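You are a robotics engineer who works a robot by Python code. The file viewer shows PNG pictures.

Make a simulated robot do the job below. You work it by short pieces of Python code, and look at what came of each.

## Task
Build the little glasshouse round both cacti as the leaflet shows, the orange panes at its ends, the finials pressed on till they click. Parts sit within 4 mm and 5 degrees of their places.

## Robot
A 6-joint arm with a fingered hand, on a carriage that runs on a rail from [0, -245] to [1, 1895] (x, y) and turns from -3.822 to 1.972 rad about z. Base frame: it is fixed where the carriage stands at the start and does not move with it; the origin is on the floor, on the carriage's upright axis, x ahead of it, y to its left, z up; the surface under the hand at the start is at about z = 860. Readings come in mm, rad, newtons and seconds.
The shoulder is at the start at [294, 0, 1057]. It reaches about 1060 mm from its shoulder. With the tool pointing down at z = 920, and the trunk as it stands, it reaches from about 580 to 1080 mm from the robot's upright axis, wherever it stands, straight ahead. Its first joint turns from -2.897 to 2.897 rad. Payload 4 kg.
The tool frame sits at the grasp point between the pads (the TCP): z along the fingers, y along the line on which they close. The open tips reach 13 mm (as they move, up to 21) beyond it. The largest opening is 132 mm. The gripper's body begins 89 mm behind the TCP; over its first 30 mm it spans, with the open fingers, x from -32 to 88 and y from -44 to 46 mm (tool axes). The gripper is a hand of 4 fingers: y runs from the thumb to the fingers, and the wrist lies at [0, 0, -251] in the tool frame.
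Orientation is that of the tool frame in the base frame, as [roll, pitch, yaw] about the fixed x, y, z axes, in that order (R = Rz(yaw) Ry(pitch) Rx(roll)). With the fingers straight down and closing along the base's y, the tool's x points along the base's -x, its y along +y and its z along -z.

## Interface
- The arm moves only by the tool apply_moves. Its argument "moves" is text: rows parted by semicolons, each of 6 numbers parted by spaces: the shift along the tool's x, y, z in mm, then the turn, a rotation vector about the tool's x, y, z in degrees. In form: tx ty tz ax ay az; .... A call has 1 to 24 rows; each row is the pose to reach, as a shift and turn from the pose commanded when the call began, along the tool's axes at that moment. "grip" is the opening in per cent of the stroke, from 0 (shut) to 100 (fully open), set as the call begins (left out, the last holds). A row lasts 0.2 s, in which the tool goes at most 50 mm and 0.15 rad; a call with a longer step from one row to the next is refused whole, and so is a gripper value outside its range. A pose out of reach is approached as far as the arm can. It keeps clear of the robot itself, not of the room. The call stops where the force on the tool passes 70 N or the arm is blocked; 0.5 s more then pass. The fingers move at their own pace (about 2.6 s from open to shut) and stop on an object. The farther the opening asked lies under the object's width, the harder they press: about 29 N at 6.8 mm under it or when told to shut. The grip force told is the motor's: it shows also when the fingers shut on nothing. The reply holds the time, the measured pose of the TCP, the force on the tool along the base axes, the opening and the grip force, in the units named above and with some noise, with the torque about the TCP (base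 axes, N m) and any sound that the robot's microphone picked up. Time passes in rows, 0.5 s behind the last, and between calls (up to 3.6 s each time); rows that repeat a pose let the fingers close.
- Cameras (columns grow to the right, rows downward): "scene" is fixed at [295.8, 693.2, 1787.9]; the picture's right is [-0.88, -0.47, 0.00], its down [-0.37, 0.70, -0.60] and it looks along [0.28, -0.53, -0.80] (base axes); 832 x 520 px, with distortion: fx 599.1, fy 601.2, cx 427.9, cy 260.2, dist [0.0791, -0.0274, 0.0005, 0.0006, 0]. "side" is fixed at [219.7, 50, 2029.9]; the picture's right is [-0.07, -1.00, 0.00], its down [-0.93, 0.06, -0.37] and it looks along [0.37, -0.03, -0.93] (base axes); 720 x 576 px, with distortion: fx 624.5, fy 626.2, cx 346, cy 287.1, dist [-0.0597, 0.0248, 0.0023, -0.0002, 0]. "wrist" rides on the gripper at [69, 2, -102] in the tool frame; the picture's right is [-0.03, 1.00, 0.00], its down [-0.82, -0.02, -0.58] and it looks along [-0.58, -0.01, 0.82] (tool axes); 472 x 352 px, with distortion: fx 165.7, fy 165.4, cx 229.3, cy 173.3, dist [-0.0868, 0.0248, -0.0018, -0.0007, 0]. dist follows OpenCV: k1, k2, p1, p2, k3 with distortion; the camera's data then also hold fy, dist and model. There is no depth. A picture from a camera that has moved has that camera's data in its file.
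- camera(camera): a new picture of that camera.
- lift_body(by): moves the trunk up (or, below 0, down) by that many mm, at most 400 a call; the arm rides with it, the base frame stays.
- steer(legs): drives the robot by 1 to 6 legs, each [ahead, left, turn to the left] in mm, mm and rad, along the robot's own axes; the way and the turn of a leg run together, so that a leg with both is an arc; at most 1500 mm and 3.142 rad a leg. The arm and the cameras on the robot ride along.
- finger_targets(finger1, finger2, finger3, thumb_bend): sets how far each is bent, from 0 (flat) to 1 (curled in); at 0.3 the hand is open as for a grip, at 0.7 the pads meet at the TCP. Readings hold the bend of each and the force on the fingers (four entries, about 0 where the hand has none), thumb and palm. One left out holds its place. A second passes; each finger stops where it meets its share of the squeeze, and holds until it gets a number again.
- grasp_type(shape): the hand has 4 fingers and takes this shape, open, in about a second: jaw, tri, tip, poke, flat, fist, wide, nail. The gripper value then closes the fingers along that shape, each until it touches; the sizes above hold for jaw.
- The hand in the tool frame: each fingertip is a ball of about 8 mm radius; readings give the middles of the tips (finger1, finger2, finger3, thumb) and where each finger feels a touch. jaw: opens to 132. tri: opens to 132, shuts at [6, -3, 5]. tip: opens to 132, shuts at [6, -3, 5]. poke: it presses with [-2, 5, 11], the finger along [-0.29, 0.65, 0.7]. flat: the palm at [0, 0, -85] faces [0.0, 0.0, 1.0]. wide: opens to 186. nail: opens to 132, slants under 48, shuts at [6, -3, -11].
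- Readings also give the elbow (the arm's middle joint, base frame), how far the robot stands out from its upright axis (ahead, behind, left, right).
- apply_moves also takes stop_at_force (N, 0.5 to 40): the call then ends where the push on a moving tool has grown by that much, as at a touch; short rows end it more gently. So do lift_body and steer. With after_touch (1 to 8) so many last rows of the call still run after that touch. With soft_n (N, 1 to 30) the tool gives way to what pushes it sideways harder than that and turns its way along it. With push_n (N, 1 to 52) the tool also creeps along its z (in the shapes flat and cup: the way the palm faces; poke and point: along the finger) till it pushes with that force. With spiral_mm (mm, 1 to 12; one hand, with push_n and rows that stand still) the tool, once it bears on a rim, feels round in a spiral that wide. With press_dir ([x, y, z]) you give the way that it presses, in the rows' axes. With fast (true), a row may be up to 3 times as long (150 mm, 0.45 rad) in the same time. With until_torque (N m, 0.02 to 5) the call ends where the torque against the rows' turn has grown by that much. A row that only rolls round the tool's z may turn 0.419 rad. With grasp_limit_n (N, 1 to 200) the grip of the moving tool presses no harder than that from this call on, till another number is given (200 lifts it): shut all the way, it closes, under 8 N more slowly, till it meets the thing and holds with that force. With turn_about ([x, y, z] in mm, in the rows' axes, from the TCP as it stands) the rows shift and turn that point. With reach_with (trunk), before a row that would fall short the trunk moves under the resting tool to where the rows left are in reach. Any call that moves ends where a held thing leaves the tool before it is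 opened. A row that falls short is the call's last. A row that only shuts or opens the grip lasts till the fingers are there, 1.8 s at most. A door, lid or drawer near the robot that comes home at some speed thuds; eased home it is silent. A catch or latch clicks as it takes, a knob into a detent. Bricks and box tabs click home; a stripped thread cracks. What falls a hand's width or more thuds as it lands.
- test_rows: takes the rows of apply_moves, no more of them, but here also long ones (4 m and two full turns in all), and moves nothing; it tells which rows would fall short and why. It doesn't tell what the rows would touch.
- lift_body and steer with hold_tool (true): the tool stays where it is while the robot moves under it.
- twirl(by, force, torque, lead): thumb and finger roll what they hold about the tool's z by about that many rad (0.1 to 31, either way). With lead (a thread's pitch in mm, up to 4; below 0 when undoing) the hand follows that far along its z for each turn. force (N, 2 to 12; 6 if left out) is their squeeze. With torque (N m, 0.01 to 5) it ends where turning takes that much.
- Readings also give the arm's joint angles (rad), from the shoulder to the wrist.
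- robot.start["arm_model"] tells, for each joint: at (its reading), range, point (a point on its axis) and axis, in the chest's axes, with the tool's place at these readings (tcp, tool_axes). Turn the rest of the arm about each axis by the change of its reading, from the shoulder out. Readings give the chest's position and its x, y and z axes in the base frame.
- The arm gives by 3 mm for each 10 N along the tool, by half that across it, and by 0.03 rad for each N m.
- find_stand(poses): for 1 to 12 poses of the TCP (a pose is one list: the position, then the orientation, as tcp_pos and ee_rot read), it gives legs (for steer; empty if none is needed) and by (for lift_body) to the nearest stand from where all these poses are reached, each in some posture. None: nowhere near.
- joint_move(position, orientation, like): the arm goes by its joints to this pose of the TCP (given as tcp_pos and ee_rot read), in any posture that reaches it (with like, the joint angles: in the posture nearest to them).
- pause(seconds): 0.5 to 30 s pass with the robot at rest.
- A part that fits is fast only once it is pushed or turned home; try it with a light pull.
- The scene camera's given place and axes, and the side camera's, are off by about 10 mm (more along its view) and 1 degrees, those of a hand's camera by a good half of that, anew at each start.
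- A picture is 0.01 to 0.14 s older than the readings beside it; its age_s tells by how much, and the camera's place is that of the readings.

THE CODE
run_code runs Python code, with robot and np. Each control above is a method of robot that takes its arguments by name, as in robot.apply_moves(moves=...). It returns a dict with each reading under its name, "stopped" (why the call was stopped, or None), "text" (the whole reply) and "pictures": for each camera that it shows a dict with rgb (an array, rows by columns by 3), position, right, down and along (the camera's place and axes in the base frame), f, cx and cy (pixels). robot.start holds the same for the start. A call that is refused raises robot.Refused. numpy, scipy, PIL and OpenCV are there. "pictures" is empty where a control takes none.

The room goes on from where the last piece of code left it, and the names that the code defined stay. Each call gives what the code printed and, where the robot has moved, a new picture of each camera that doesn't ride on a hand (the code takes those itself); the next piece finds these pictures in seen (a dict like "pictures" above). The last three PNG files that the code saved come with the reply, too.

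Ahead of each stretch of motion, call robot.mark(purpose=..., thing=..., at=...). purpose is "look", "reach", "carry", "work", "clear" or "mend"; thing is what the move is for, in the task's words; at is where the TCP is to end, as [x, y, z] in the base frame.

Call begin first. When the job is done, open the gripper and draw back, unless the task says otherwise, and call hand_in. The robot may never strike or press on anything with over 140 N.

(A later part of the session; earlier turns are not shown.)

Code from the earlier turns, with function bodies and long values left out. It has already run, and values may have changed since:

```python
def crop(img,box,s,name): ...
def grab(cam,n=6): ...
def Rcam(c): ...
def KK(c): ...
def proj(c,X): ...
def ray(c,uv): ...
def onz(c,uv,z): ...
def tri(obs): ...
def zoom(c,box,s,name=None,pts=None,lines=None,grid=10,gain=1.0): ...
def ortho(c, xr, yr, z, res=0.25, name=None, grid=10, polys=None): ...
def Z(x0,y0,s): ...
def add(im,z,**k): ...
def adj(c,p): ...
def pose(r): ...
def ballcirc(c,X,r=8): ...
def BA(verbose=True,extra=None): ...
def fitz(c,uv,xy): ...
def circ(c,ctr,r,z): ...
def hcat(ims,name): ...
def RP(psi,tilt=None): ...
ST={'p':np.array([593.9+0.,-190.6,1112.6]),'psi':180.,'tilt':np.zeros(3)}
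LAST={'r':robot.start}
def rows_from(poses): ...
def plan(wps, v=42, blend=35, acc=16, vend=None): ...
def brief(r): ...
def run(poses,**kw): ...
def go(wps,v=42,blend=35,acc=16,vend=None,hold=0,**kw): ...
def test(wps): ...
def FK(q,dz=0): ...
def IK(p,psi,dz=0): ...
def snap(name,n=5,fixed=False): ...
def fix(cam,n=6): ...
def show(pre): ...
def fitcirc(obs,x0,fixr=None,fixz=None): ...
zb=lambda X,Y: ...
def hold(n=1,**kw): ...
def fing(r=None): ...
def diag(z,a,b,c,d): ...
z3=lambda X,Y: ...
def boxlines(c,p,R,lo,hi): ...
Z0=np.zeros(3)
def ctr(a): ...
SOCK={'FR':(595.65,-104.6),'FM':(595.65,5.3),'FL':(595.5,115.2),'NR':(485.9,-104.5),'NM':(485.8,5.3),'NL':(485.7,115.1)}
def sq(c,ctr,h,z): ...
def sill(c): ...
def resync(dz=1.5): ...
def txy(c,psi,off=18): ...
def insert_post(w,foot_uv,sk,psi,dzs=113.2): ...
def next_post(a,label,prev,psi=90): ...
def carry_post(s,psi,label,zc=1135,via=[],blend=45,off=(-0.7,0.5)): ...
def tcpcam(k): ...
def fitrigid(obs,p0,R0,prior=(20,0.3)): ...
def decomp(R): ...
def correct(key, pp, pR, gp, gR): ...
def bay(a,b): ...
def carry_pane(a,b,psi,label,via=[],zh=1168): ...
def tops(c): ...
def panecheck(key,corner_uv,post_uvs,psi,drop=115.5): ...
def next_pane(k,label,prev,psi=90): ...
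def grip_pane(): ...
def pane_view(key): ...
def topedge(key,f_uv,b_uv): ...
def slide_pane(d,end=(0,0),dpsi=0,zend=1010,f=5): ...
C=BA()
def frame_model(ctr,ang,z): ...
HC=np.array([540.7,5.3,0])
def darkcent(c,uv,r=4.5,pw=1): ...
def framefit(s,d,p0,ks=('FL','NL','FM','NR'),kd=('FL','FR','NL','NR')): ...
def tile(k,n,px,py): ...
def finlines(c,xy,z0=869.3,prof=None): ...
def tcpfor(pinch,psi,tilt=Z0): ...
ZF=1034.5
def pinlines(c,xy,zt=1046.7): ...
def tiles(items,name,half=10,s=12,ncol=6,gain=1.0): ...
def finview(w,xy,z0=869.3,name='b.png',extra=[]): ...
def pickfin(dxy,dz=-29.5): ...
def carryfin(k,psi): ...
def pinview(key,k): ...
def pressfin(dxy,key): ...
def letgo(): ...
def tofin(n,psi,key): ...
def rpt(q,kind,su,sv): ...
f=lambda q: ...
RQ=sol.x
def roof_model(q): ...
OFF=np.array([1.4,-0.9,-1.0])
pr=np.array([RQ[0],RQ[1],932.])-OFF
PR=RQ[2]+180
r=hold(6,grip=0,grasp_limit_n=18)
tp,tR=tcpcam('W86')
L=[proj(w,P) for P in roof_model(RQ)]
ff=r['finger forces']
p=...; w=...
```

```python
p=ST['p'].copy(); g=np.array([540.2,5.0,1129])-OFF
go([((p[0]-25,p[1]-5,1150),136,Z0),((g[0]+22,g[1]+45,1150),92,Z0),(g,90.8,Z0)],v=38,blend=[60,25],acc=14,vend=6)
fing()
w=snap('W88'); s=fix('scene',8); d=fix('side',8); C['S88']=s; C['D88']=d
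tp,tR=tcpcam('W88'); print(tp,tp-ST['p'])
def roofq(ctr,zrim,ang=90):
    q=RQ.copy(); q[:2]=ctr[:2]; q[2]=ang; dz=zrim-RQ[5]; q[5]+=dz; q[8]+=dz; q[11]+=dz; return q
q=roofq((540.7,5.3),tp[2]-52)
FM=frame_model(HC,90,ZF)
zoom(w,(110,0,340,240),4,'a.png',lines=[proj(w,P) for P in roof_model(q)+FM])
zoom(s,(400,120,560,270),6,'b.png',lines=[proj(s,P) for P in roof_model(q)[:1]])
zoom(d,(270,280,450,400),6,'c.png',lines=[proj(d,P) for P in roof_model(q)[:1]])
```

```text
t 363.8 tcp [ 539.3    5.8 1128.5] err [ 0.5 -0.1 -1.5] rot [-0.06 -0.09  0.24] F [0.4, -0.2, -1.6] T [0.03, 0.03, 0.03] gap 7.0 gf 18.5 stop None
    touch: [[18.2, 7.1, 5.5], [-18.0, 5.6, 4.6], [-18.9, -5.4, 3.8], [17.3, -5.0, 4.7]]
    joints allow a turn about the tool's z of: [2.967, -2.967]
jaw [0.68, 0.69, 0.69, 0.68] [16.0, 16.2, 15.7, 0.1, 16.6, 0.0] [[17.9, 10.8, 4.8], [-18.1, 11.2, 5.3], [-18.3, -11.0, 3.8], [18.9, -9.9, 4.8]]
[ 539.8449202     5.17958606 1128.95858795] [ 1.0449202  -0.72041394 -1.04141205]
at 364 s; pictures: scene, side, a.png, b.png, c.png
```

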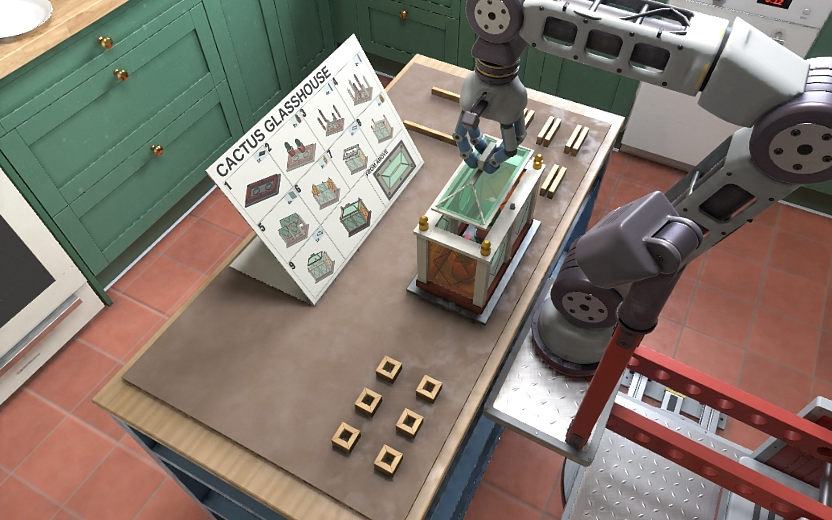

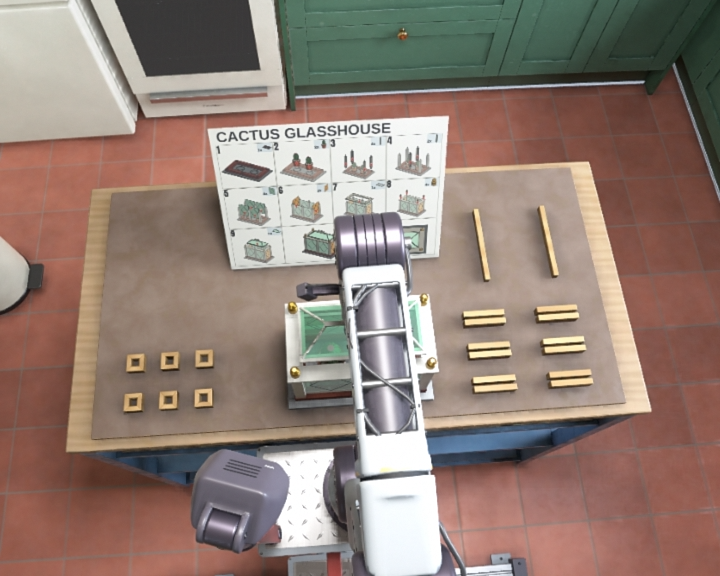

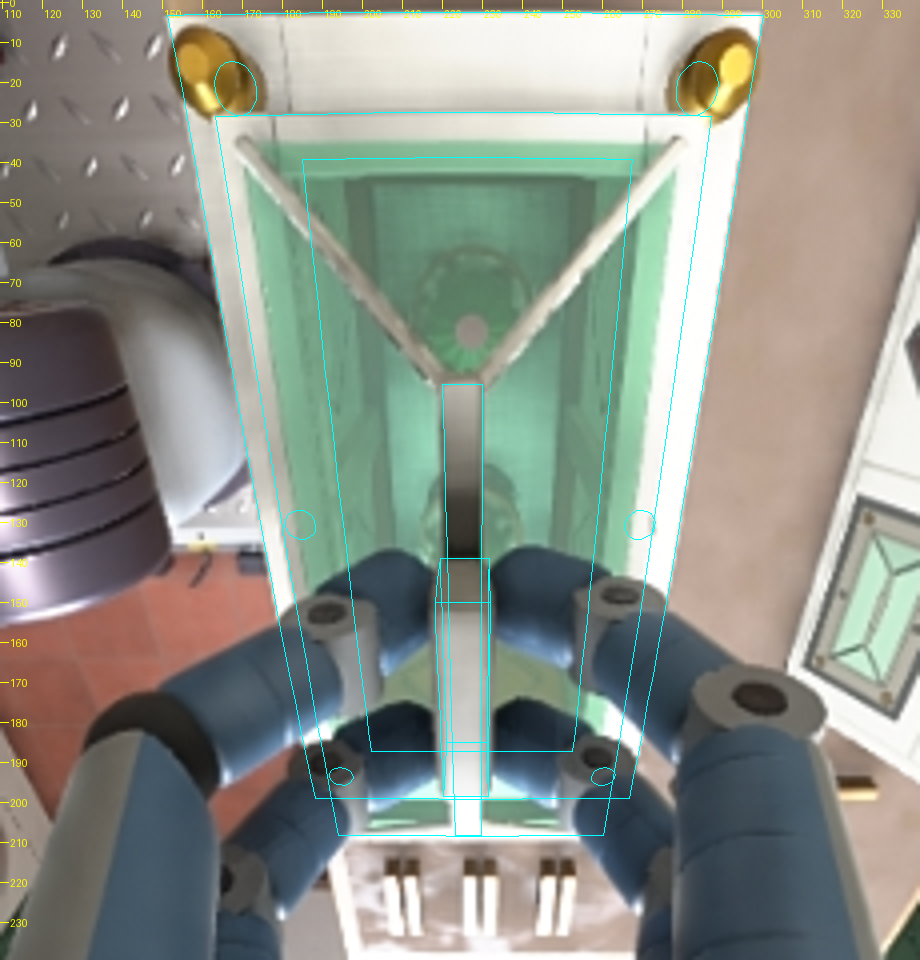

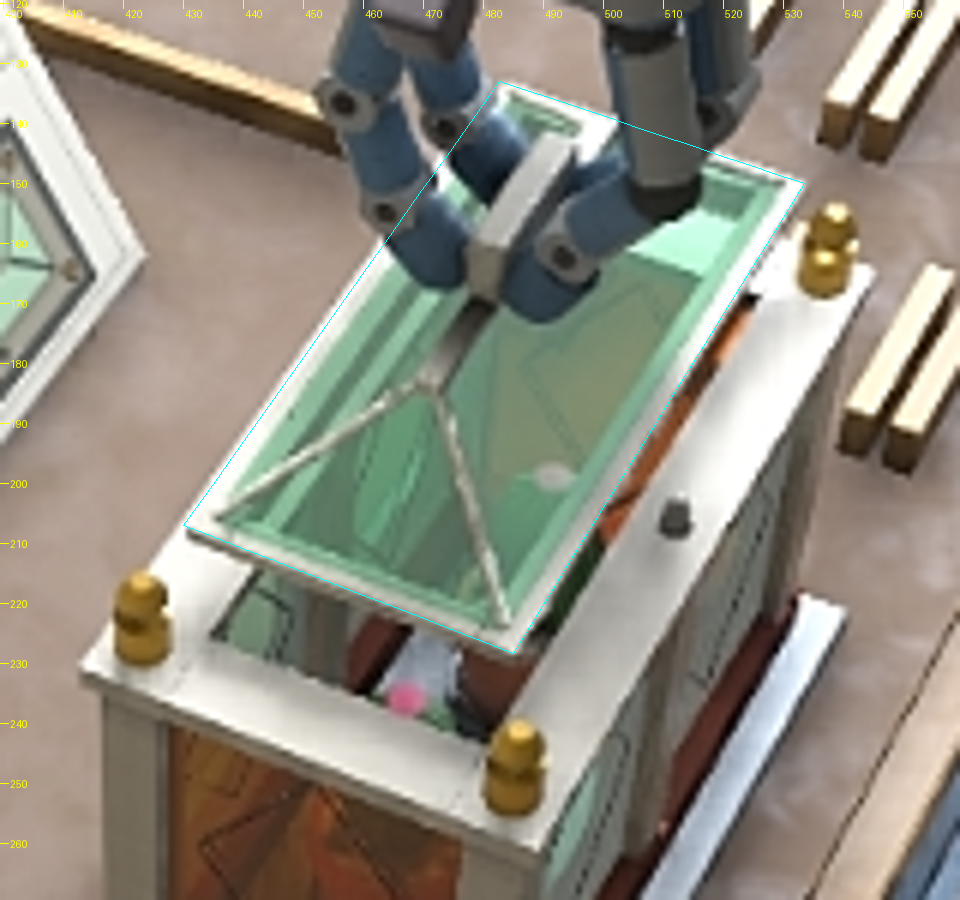

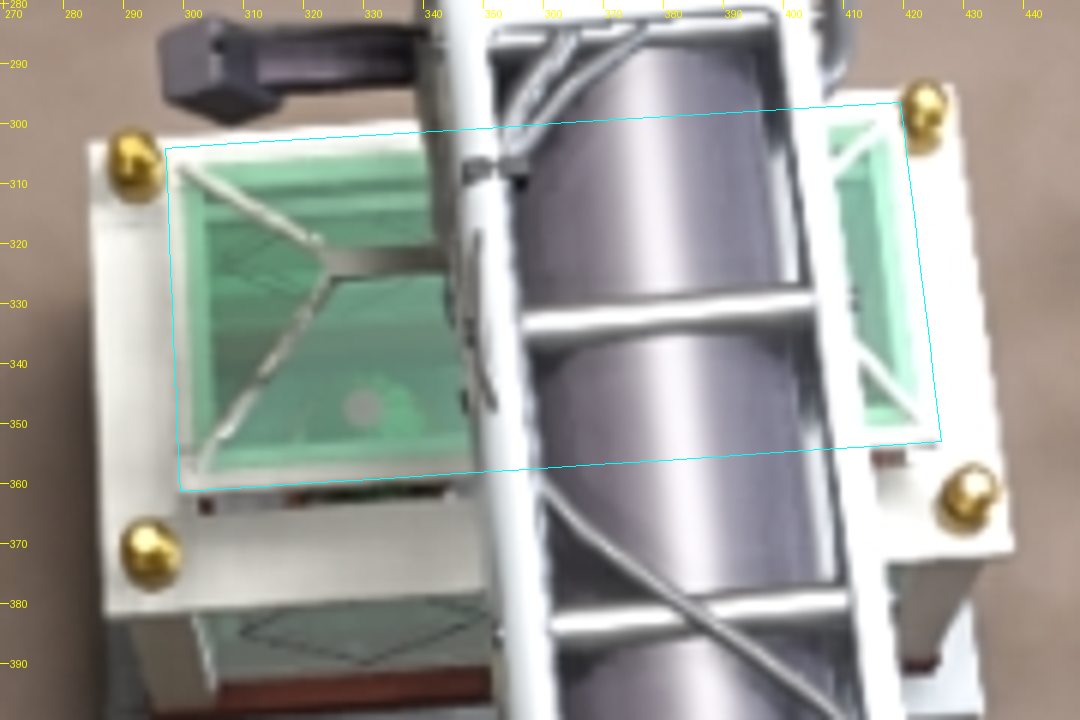

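```python
x,y,z=ST['p']; x+=0.2; y-=0.1
r=run([((x,y,z-dz),90.8,Z0) for dz in (4,9,14,19,23,27,30,32,34,36,38,40,42,44,46)],stop_at_force=4)
fing(); resync(0.8)
w=snap('W89'); s=fix('scene',8); d=fix('side',8); C['S89']=s; C['D89']=d
tp,tR=tcpcam('W89'); print(tp)
q=roofq((540.7,5.3),r['tcp_pos'][2]-52); print(q[5])
zoom(w,(110,0,340,240),4,'a.png')
zoom(s,(400,120,560,270),6,'b.png')
zoom(d,(270,280,450,400),6,'c.png',lines=[proj(d,P) for P in roof_model(q)[:1]])
```

```text
t 367.1 tcp [ 540.5    4.7 1089.6] err [ 1.5 -1.1  5.6] rot [ 0.06 -0.03 -0.16] F [-0.7, 0.1, 0.3] T [0.02, 0.0, 0.03] gap 6.7 gf 18.0 stop stopped in row 14: the force on the tool changed by as much as was asked; the commanded pose now lies on the row's line, as far along as the tool got
    touch: [[18.6, 5.7, 4.8], [-18.4, 6.3, 5.0], [-18.6, -5.9, 4.4], [17.9, -6.5, 4.7]]
    joints allow a turn about the tool's z of: [2.967, -2.967]
    stopped in row 14: the force on the tool changed by as much as was asked; the commanded pose now lies on the row's line, as far along as the tool got
jaw [0.68, 0.69, 0.69, 0.68] [16.9, 16.4, 16.1, 0.0, 17.3, 0.0] [[17.9, 10.8, 4.8], [-18.1, 11.2, 5.3], [-18.3, -11.0, 3.8], [18.9, -9.9, 4.8]]
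[ 541.04536895    3.74711224 1089.74826606]
1037.6
at 367 s; pictures: scene, side, a.png, b.png, c.png
```

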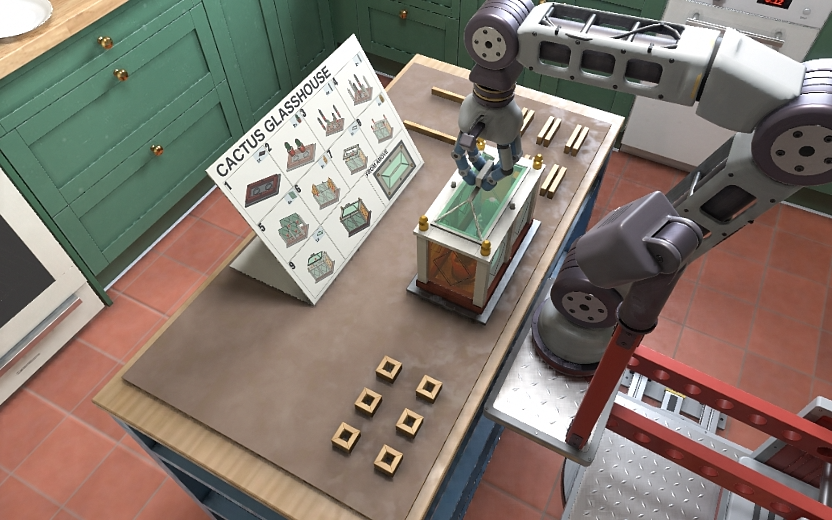

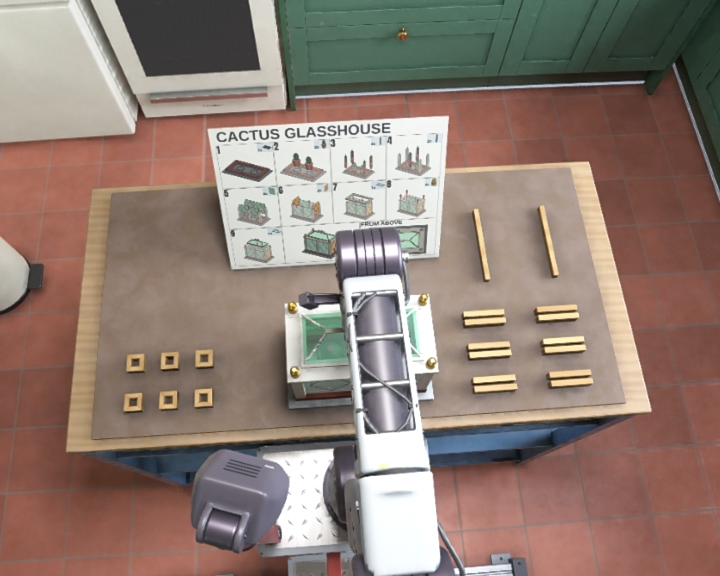

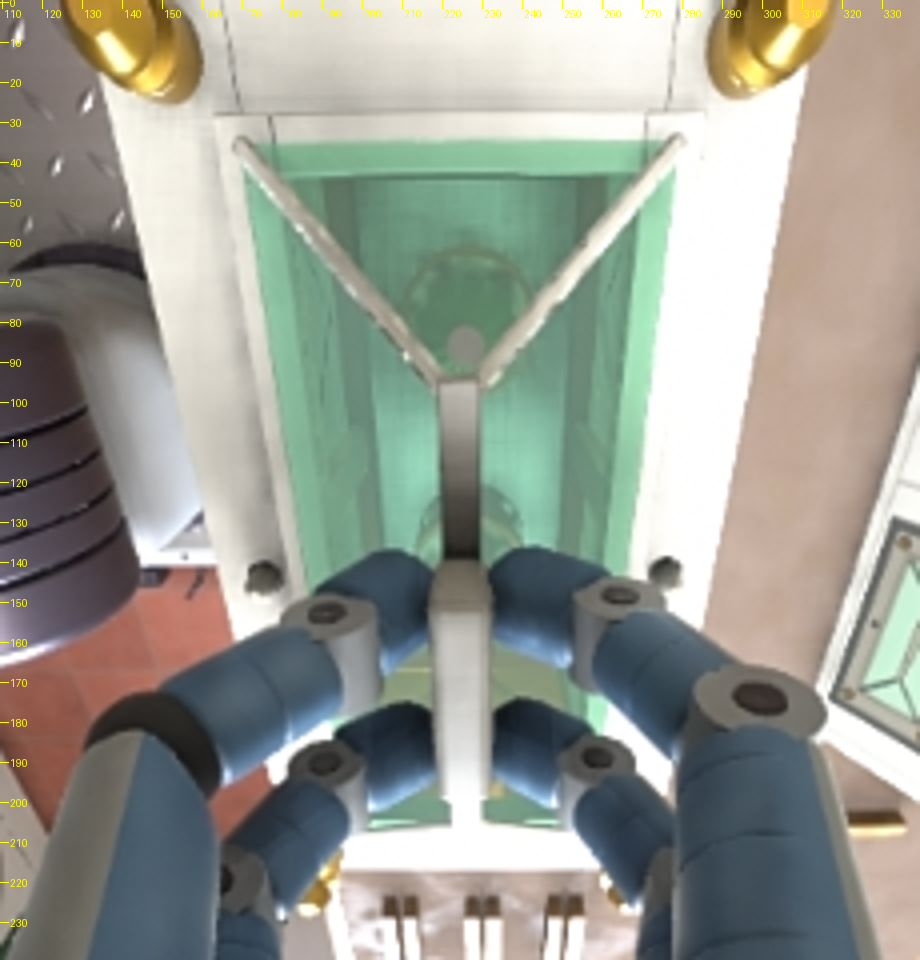

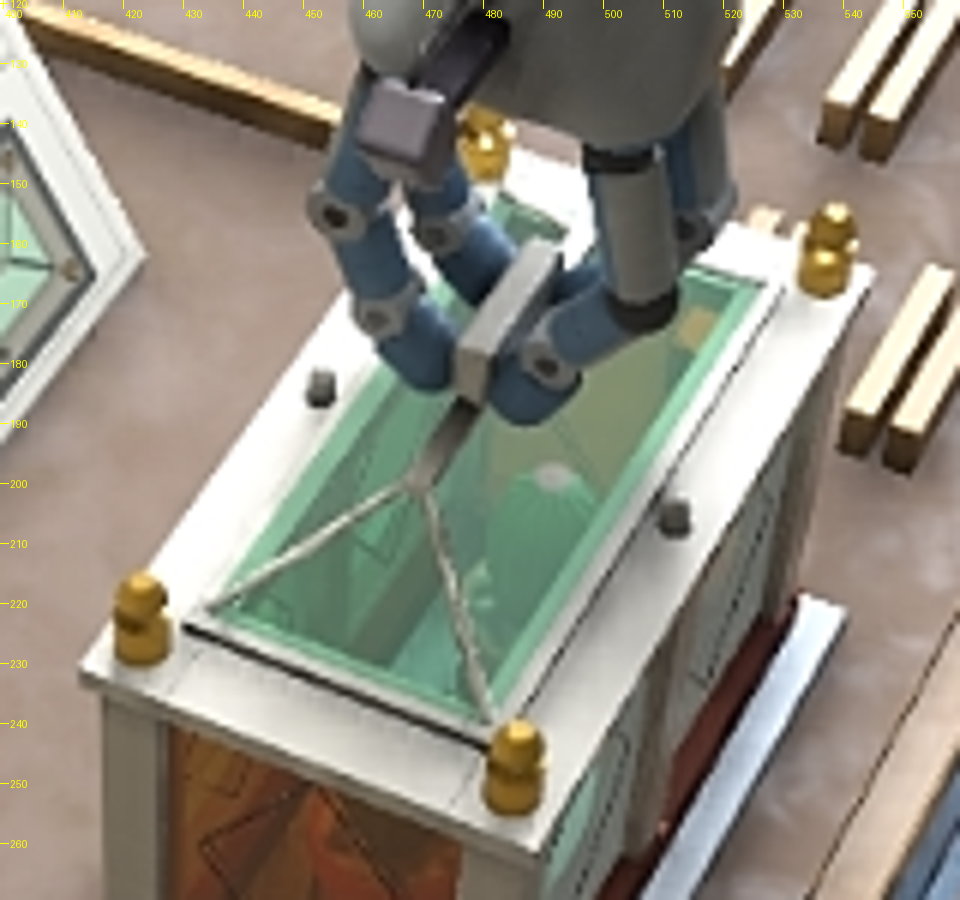

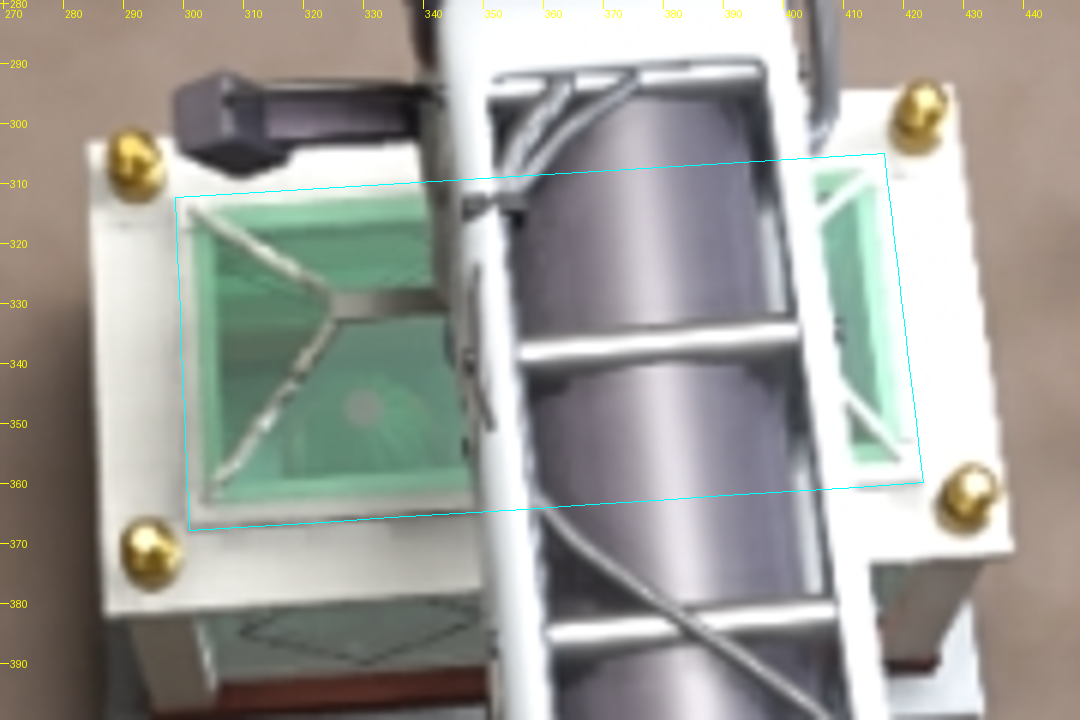

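```python
robot.mark(purpose='clear',thing='roof',at=[560,-260,1180])
r=hold(1,grip=30); fing()
if r['finger_gap']>30:
    x,y,z=ST['p']
    go([((x,y,1175),90.8,Z0),((560,-260,1180),90.8,Z0)],blend=35,grip=60)
s=fix('scene',10); d=fix('side',10); C['S90']=s; C['D90']=d
q=roofq((540.7,5.3),1037.8)
def alllines(c): return [proj(c,P) for P in roof_model(q)+frame_model(HC,90,ZF)[:1]]+sum([finlines(c,SOCK[k],ZF+0.3) for k in ('FL','FR','NL','NR')],[])
hcat([zoom(s,(395,125,560,335),4.5),zoom(s,(395,125,560,335),4.5,lines=alllines(s))],'a.png')
zoom(d,(270,280,450,420),6,'b.png')
zoom(d,(270,280,450,420),6,'c.png',lines=alllines(d))
```

```text
t 368.6 tcp [ 540.4    4.7 1089.5] err [ 1.4 -1.1 -0.9] rot [ 0.06 -0.03 -0.16] F [0.4, 0.9, -0.8] T [-0.01, 0.0, 0.03] gap 39.3 gf 0.0 stop None
    mean force: [0.1, 0.06, 0.35]
    joints allow a turn about the tool's z of: [2.967, -2.967]
jaw [0.58, 0.58, 0.58, 0.58] [0.1, 0.0, 0.0, 0.0, 0.0, 0.1] [[17.9, 28.3, 5.5], [-17.6, 28.0, 5.8], [-17.7, -29.0, 5.7], [19.4, -26.8, 5.3]]
t 371.2 tcp [ 561.3 -262.2 1178.4] err [ 1.3 -2.2 -1.6] rot [ 0.11  0.09 -0.16] F [0.3, 0.1, 0.7] T [0.02, 0.02, 0.0] gap 77.8 gf 0.1 stop None
    joints allow a turn about the tool's z of: [3.84, -2.094]
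at 371 s; pictures: scene, side, a.png, b.png, c.png
```

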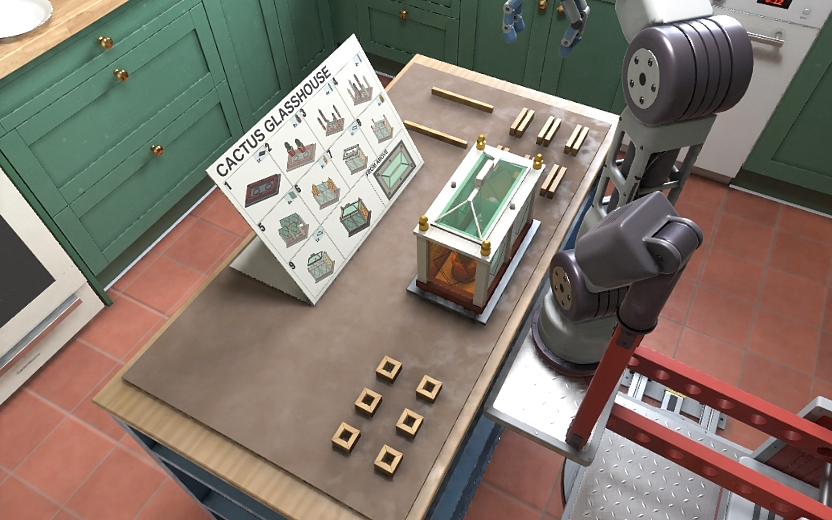

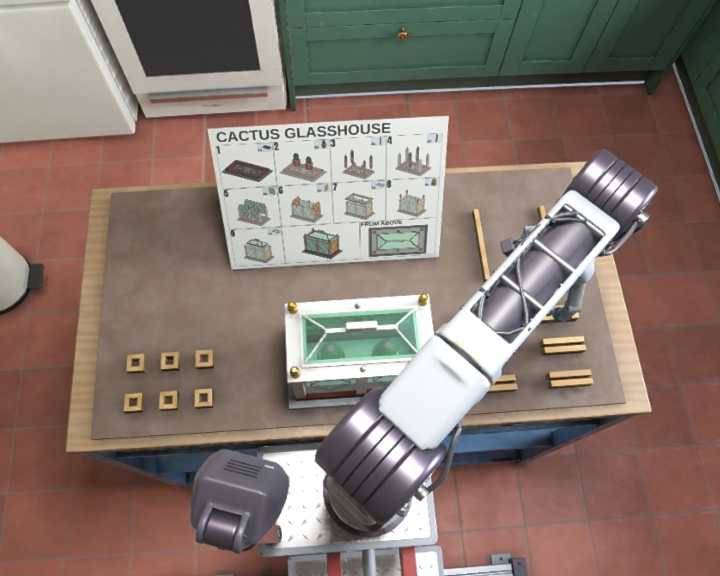

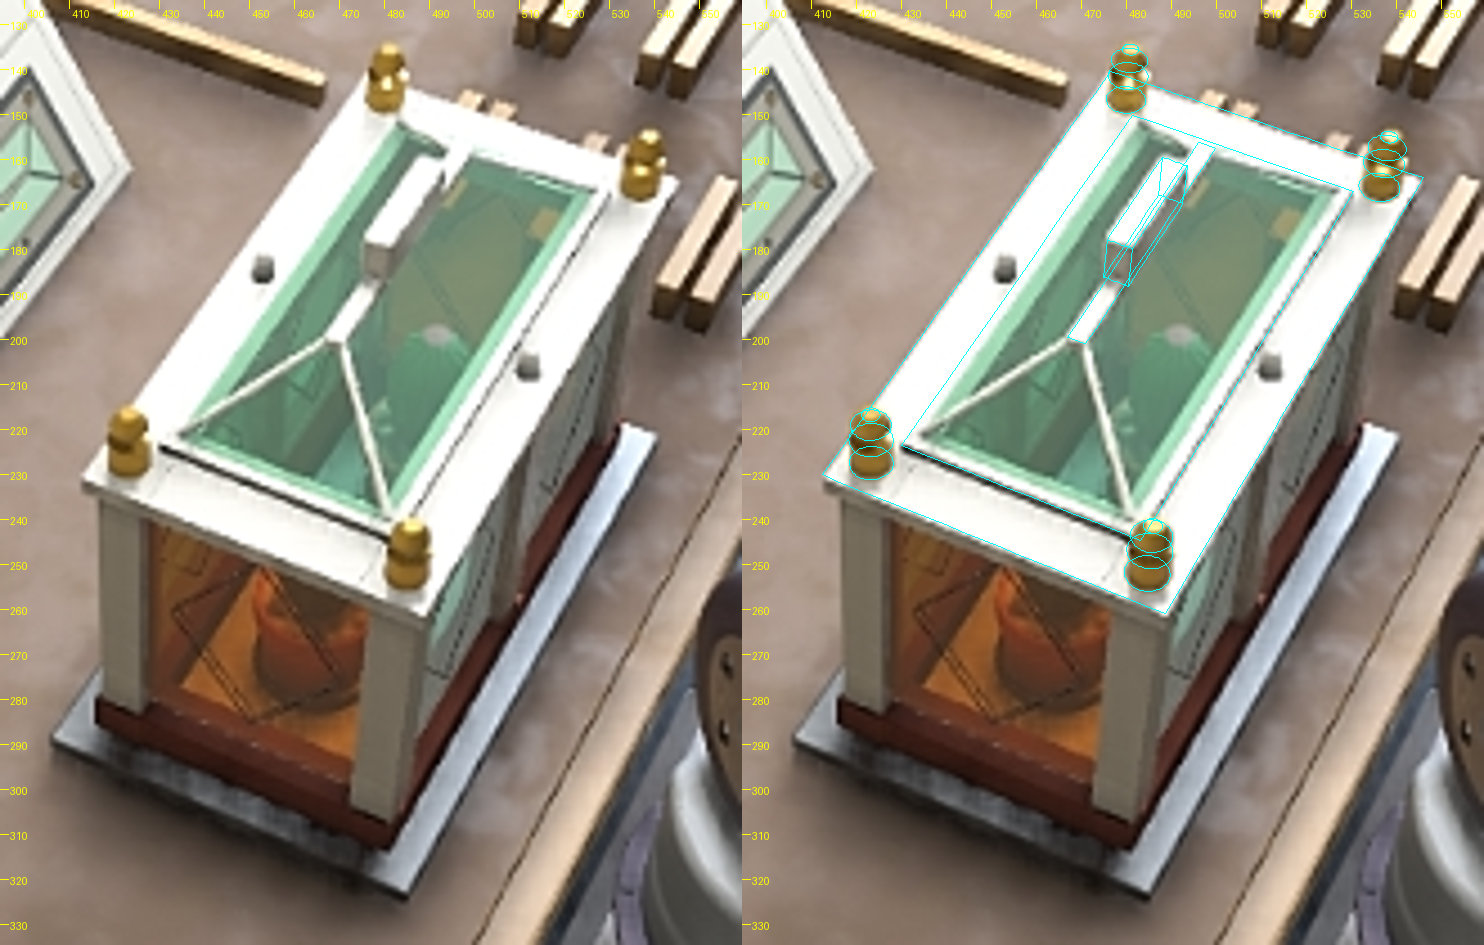

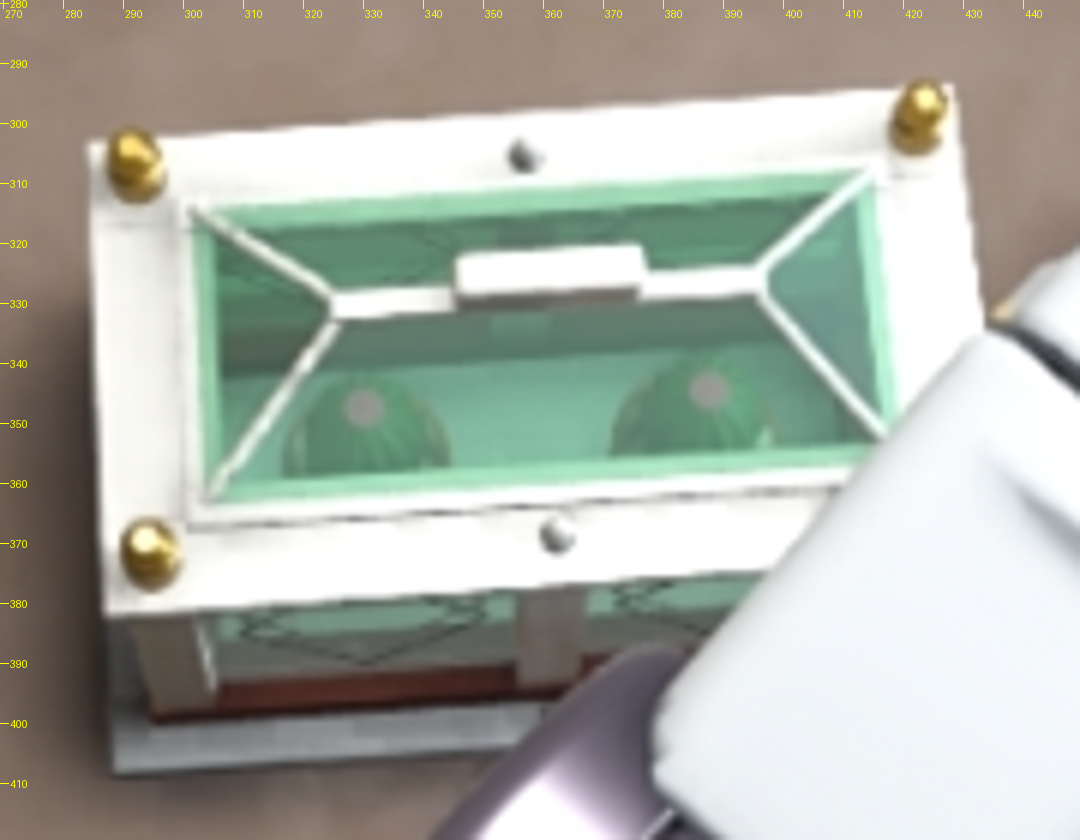

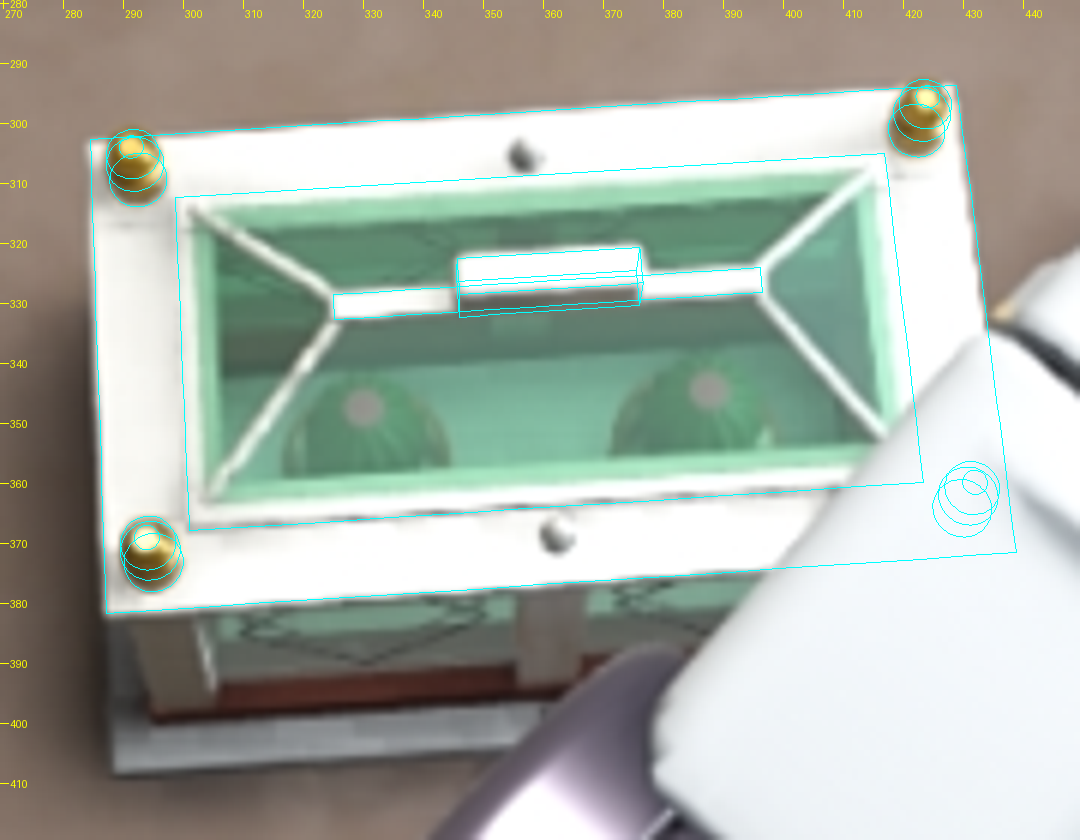

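```python
hcat([zoom(C['S0'],(80,20,640,520),1.4,grid=0),zoom(s,(80,20,640,520),1.4,grid=0)],'a.png')
hcat([zoom(C['D0'],(60,100,660,460),1.3,grid=0),zoom(d,(60,100,660,460),1.3,grid=0)],'b.png')
```

```text
at 371 s; pictures: a.png, b.png
```

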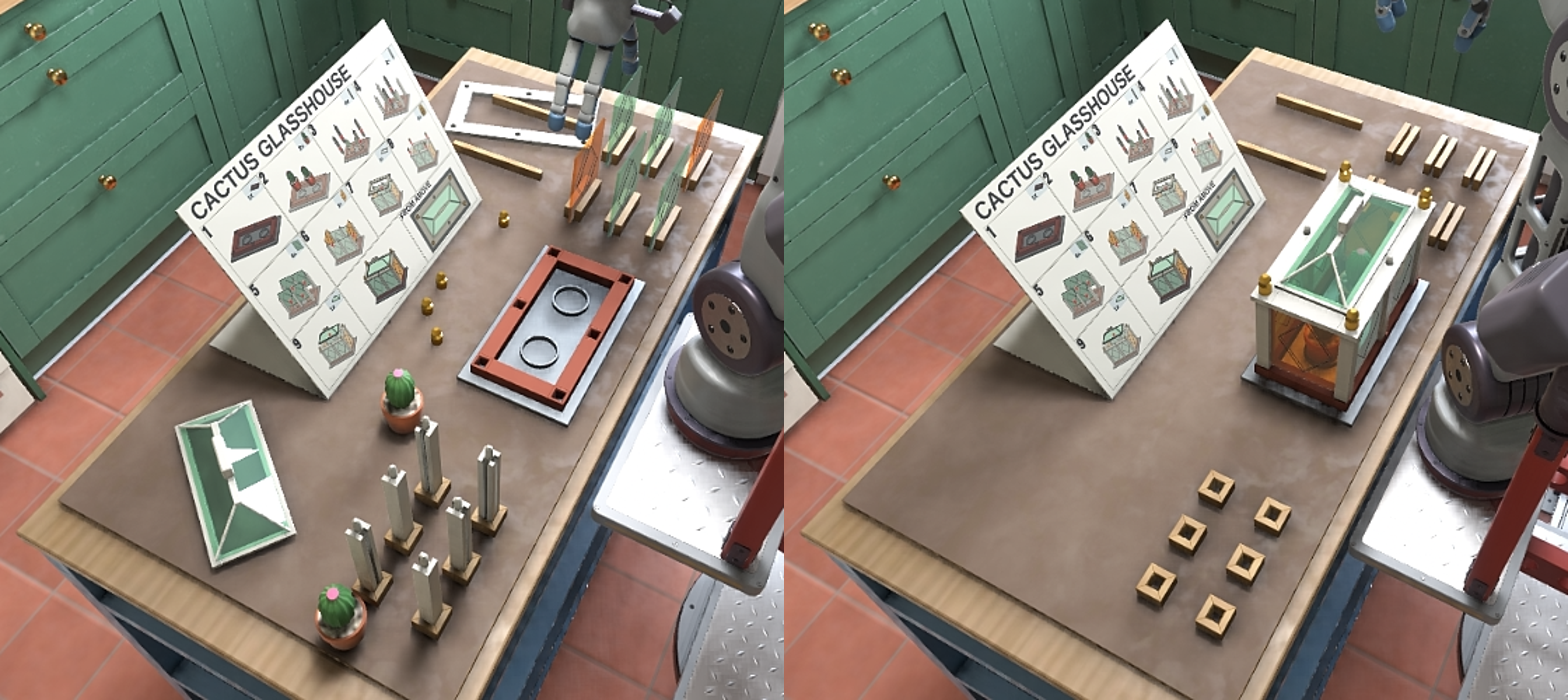

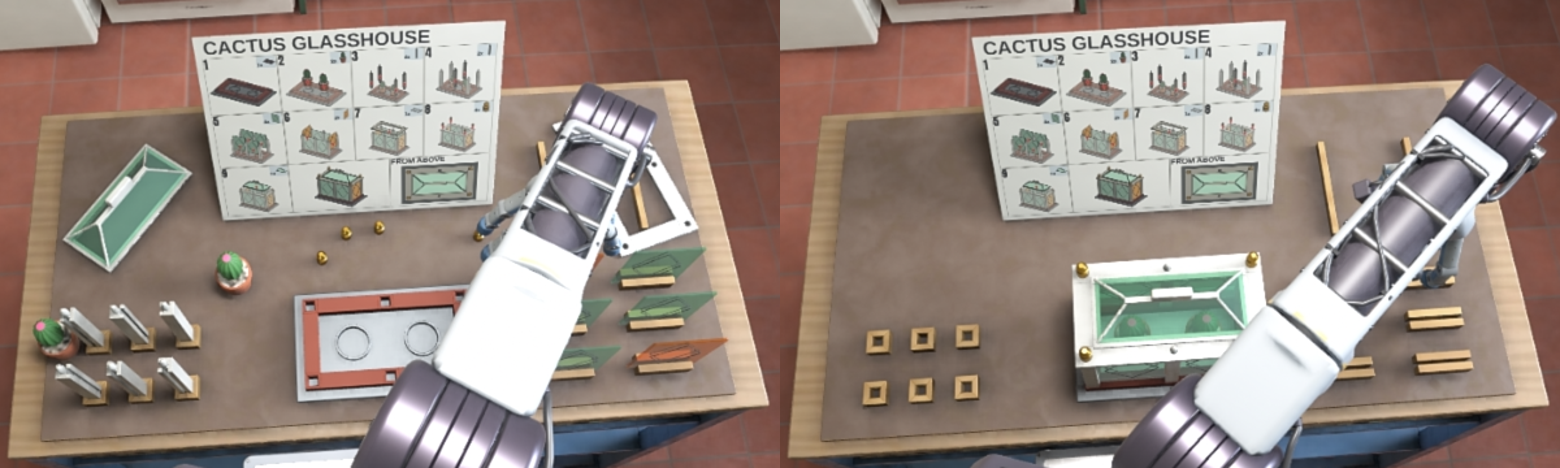

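Request:
hand_in()

```text
Handed in.
```

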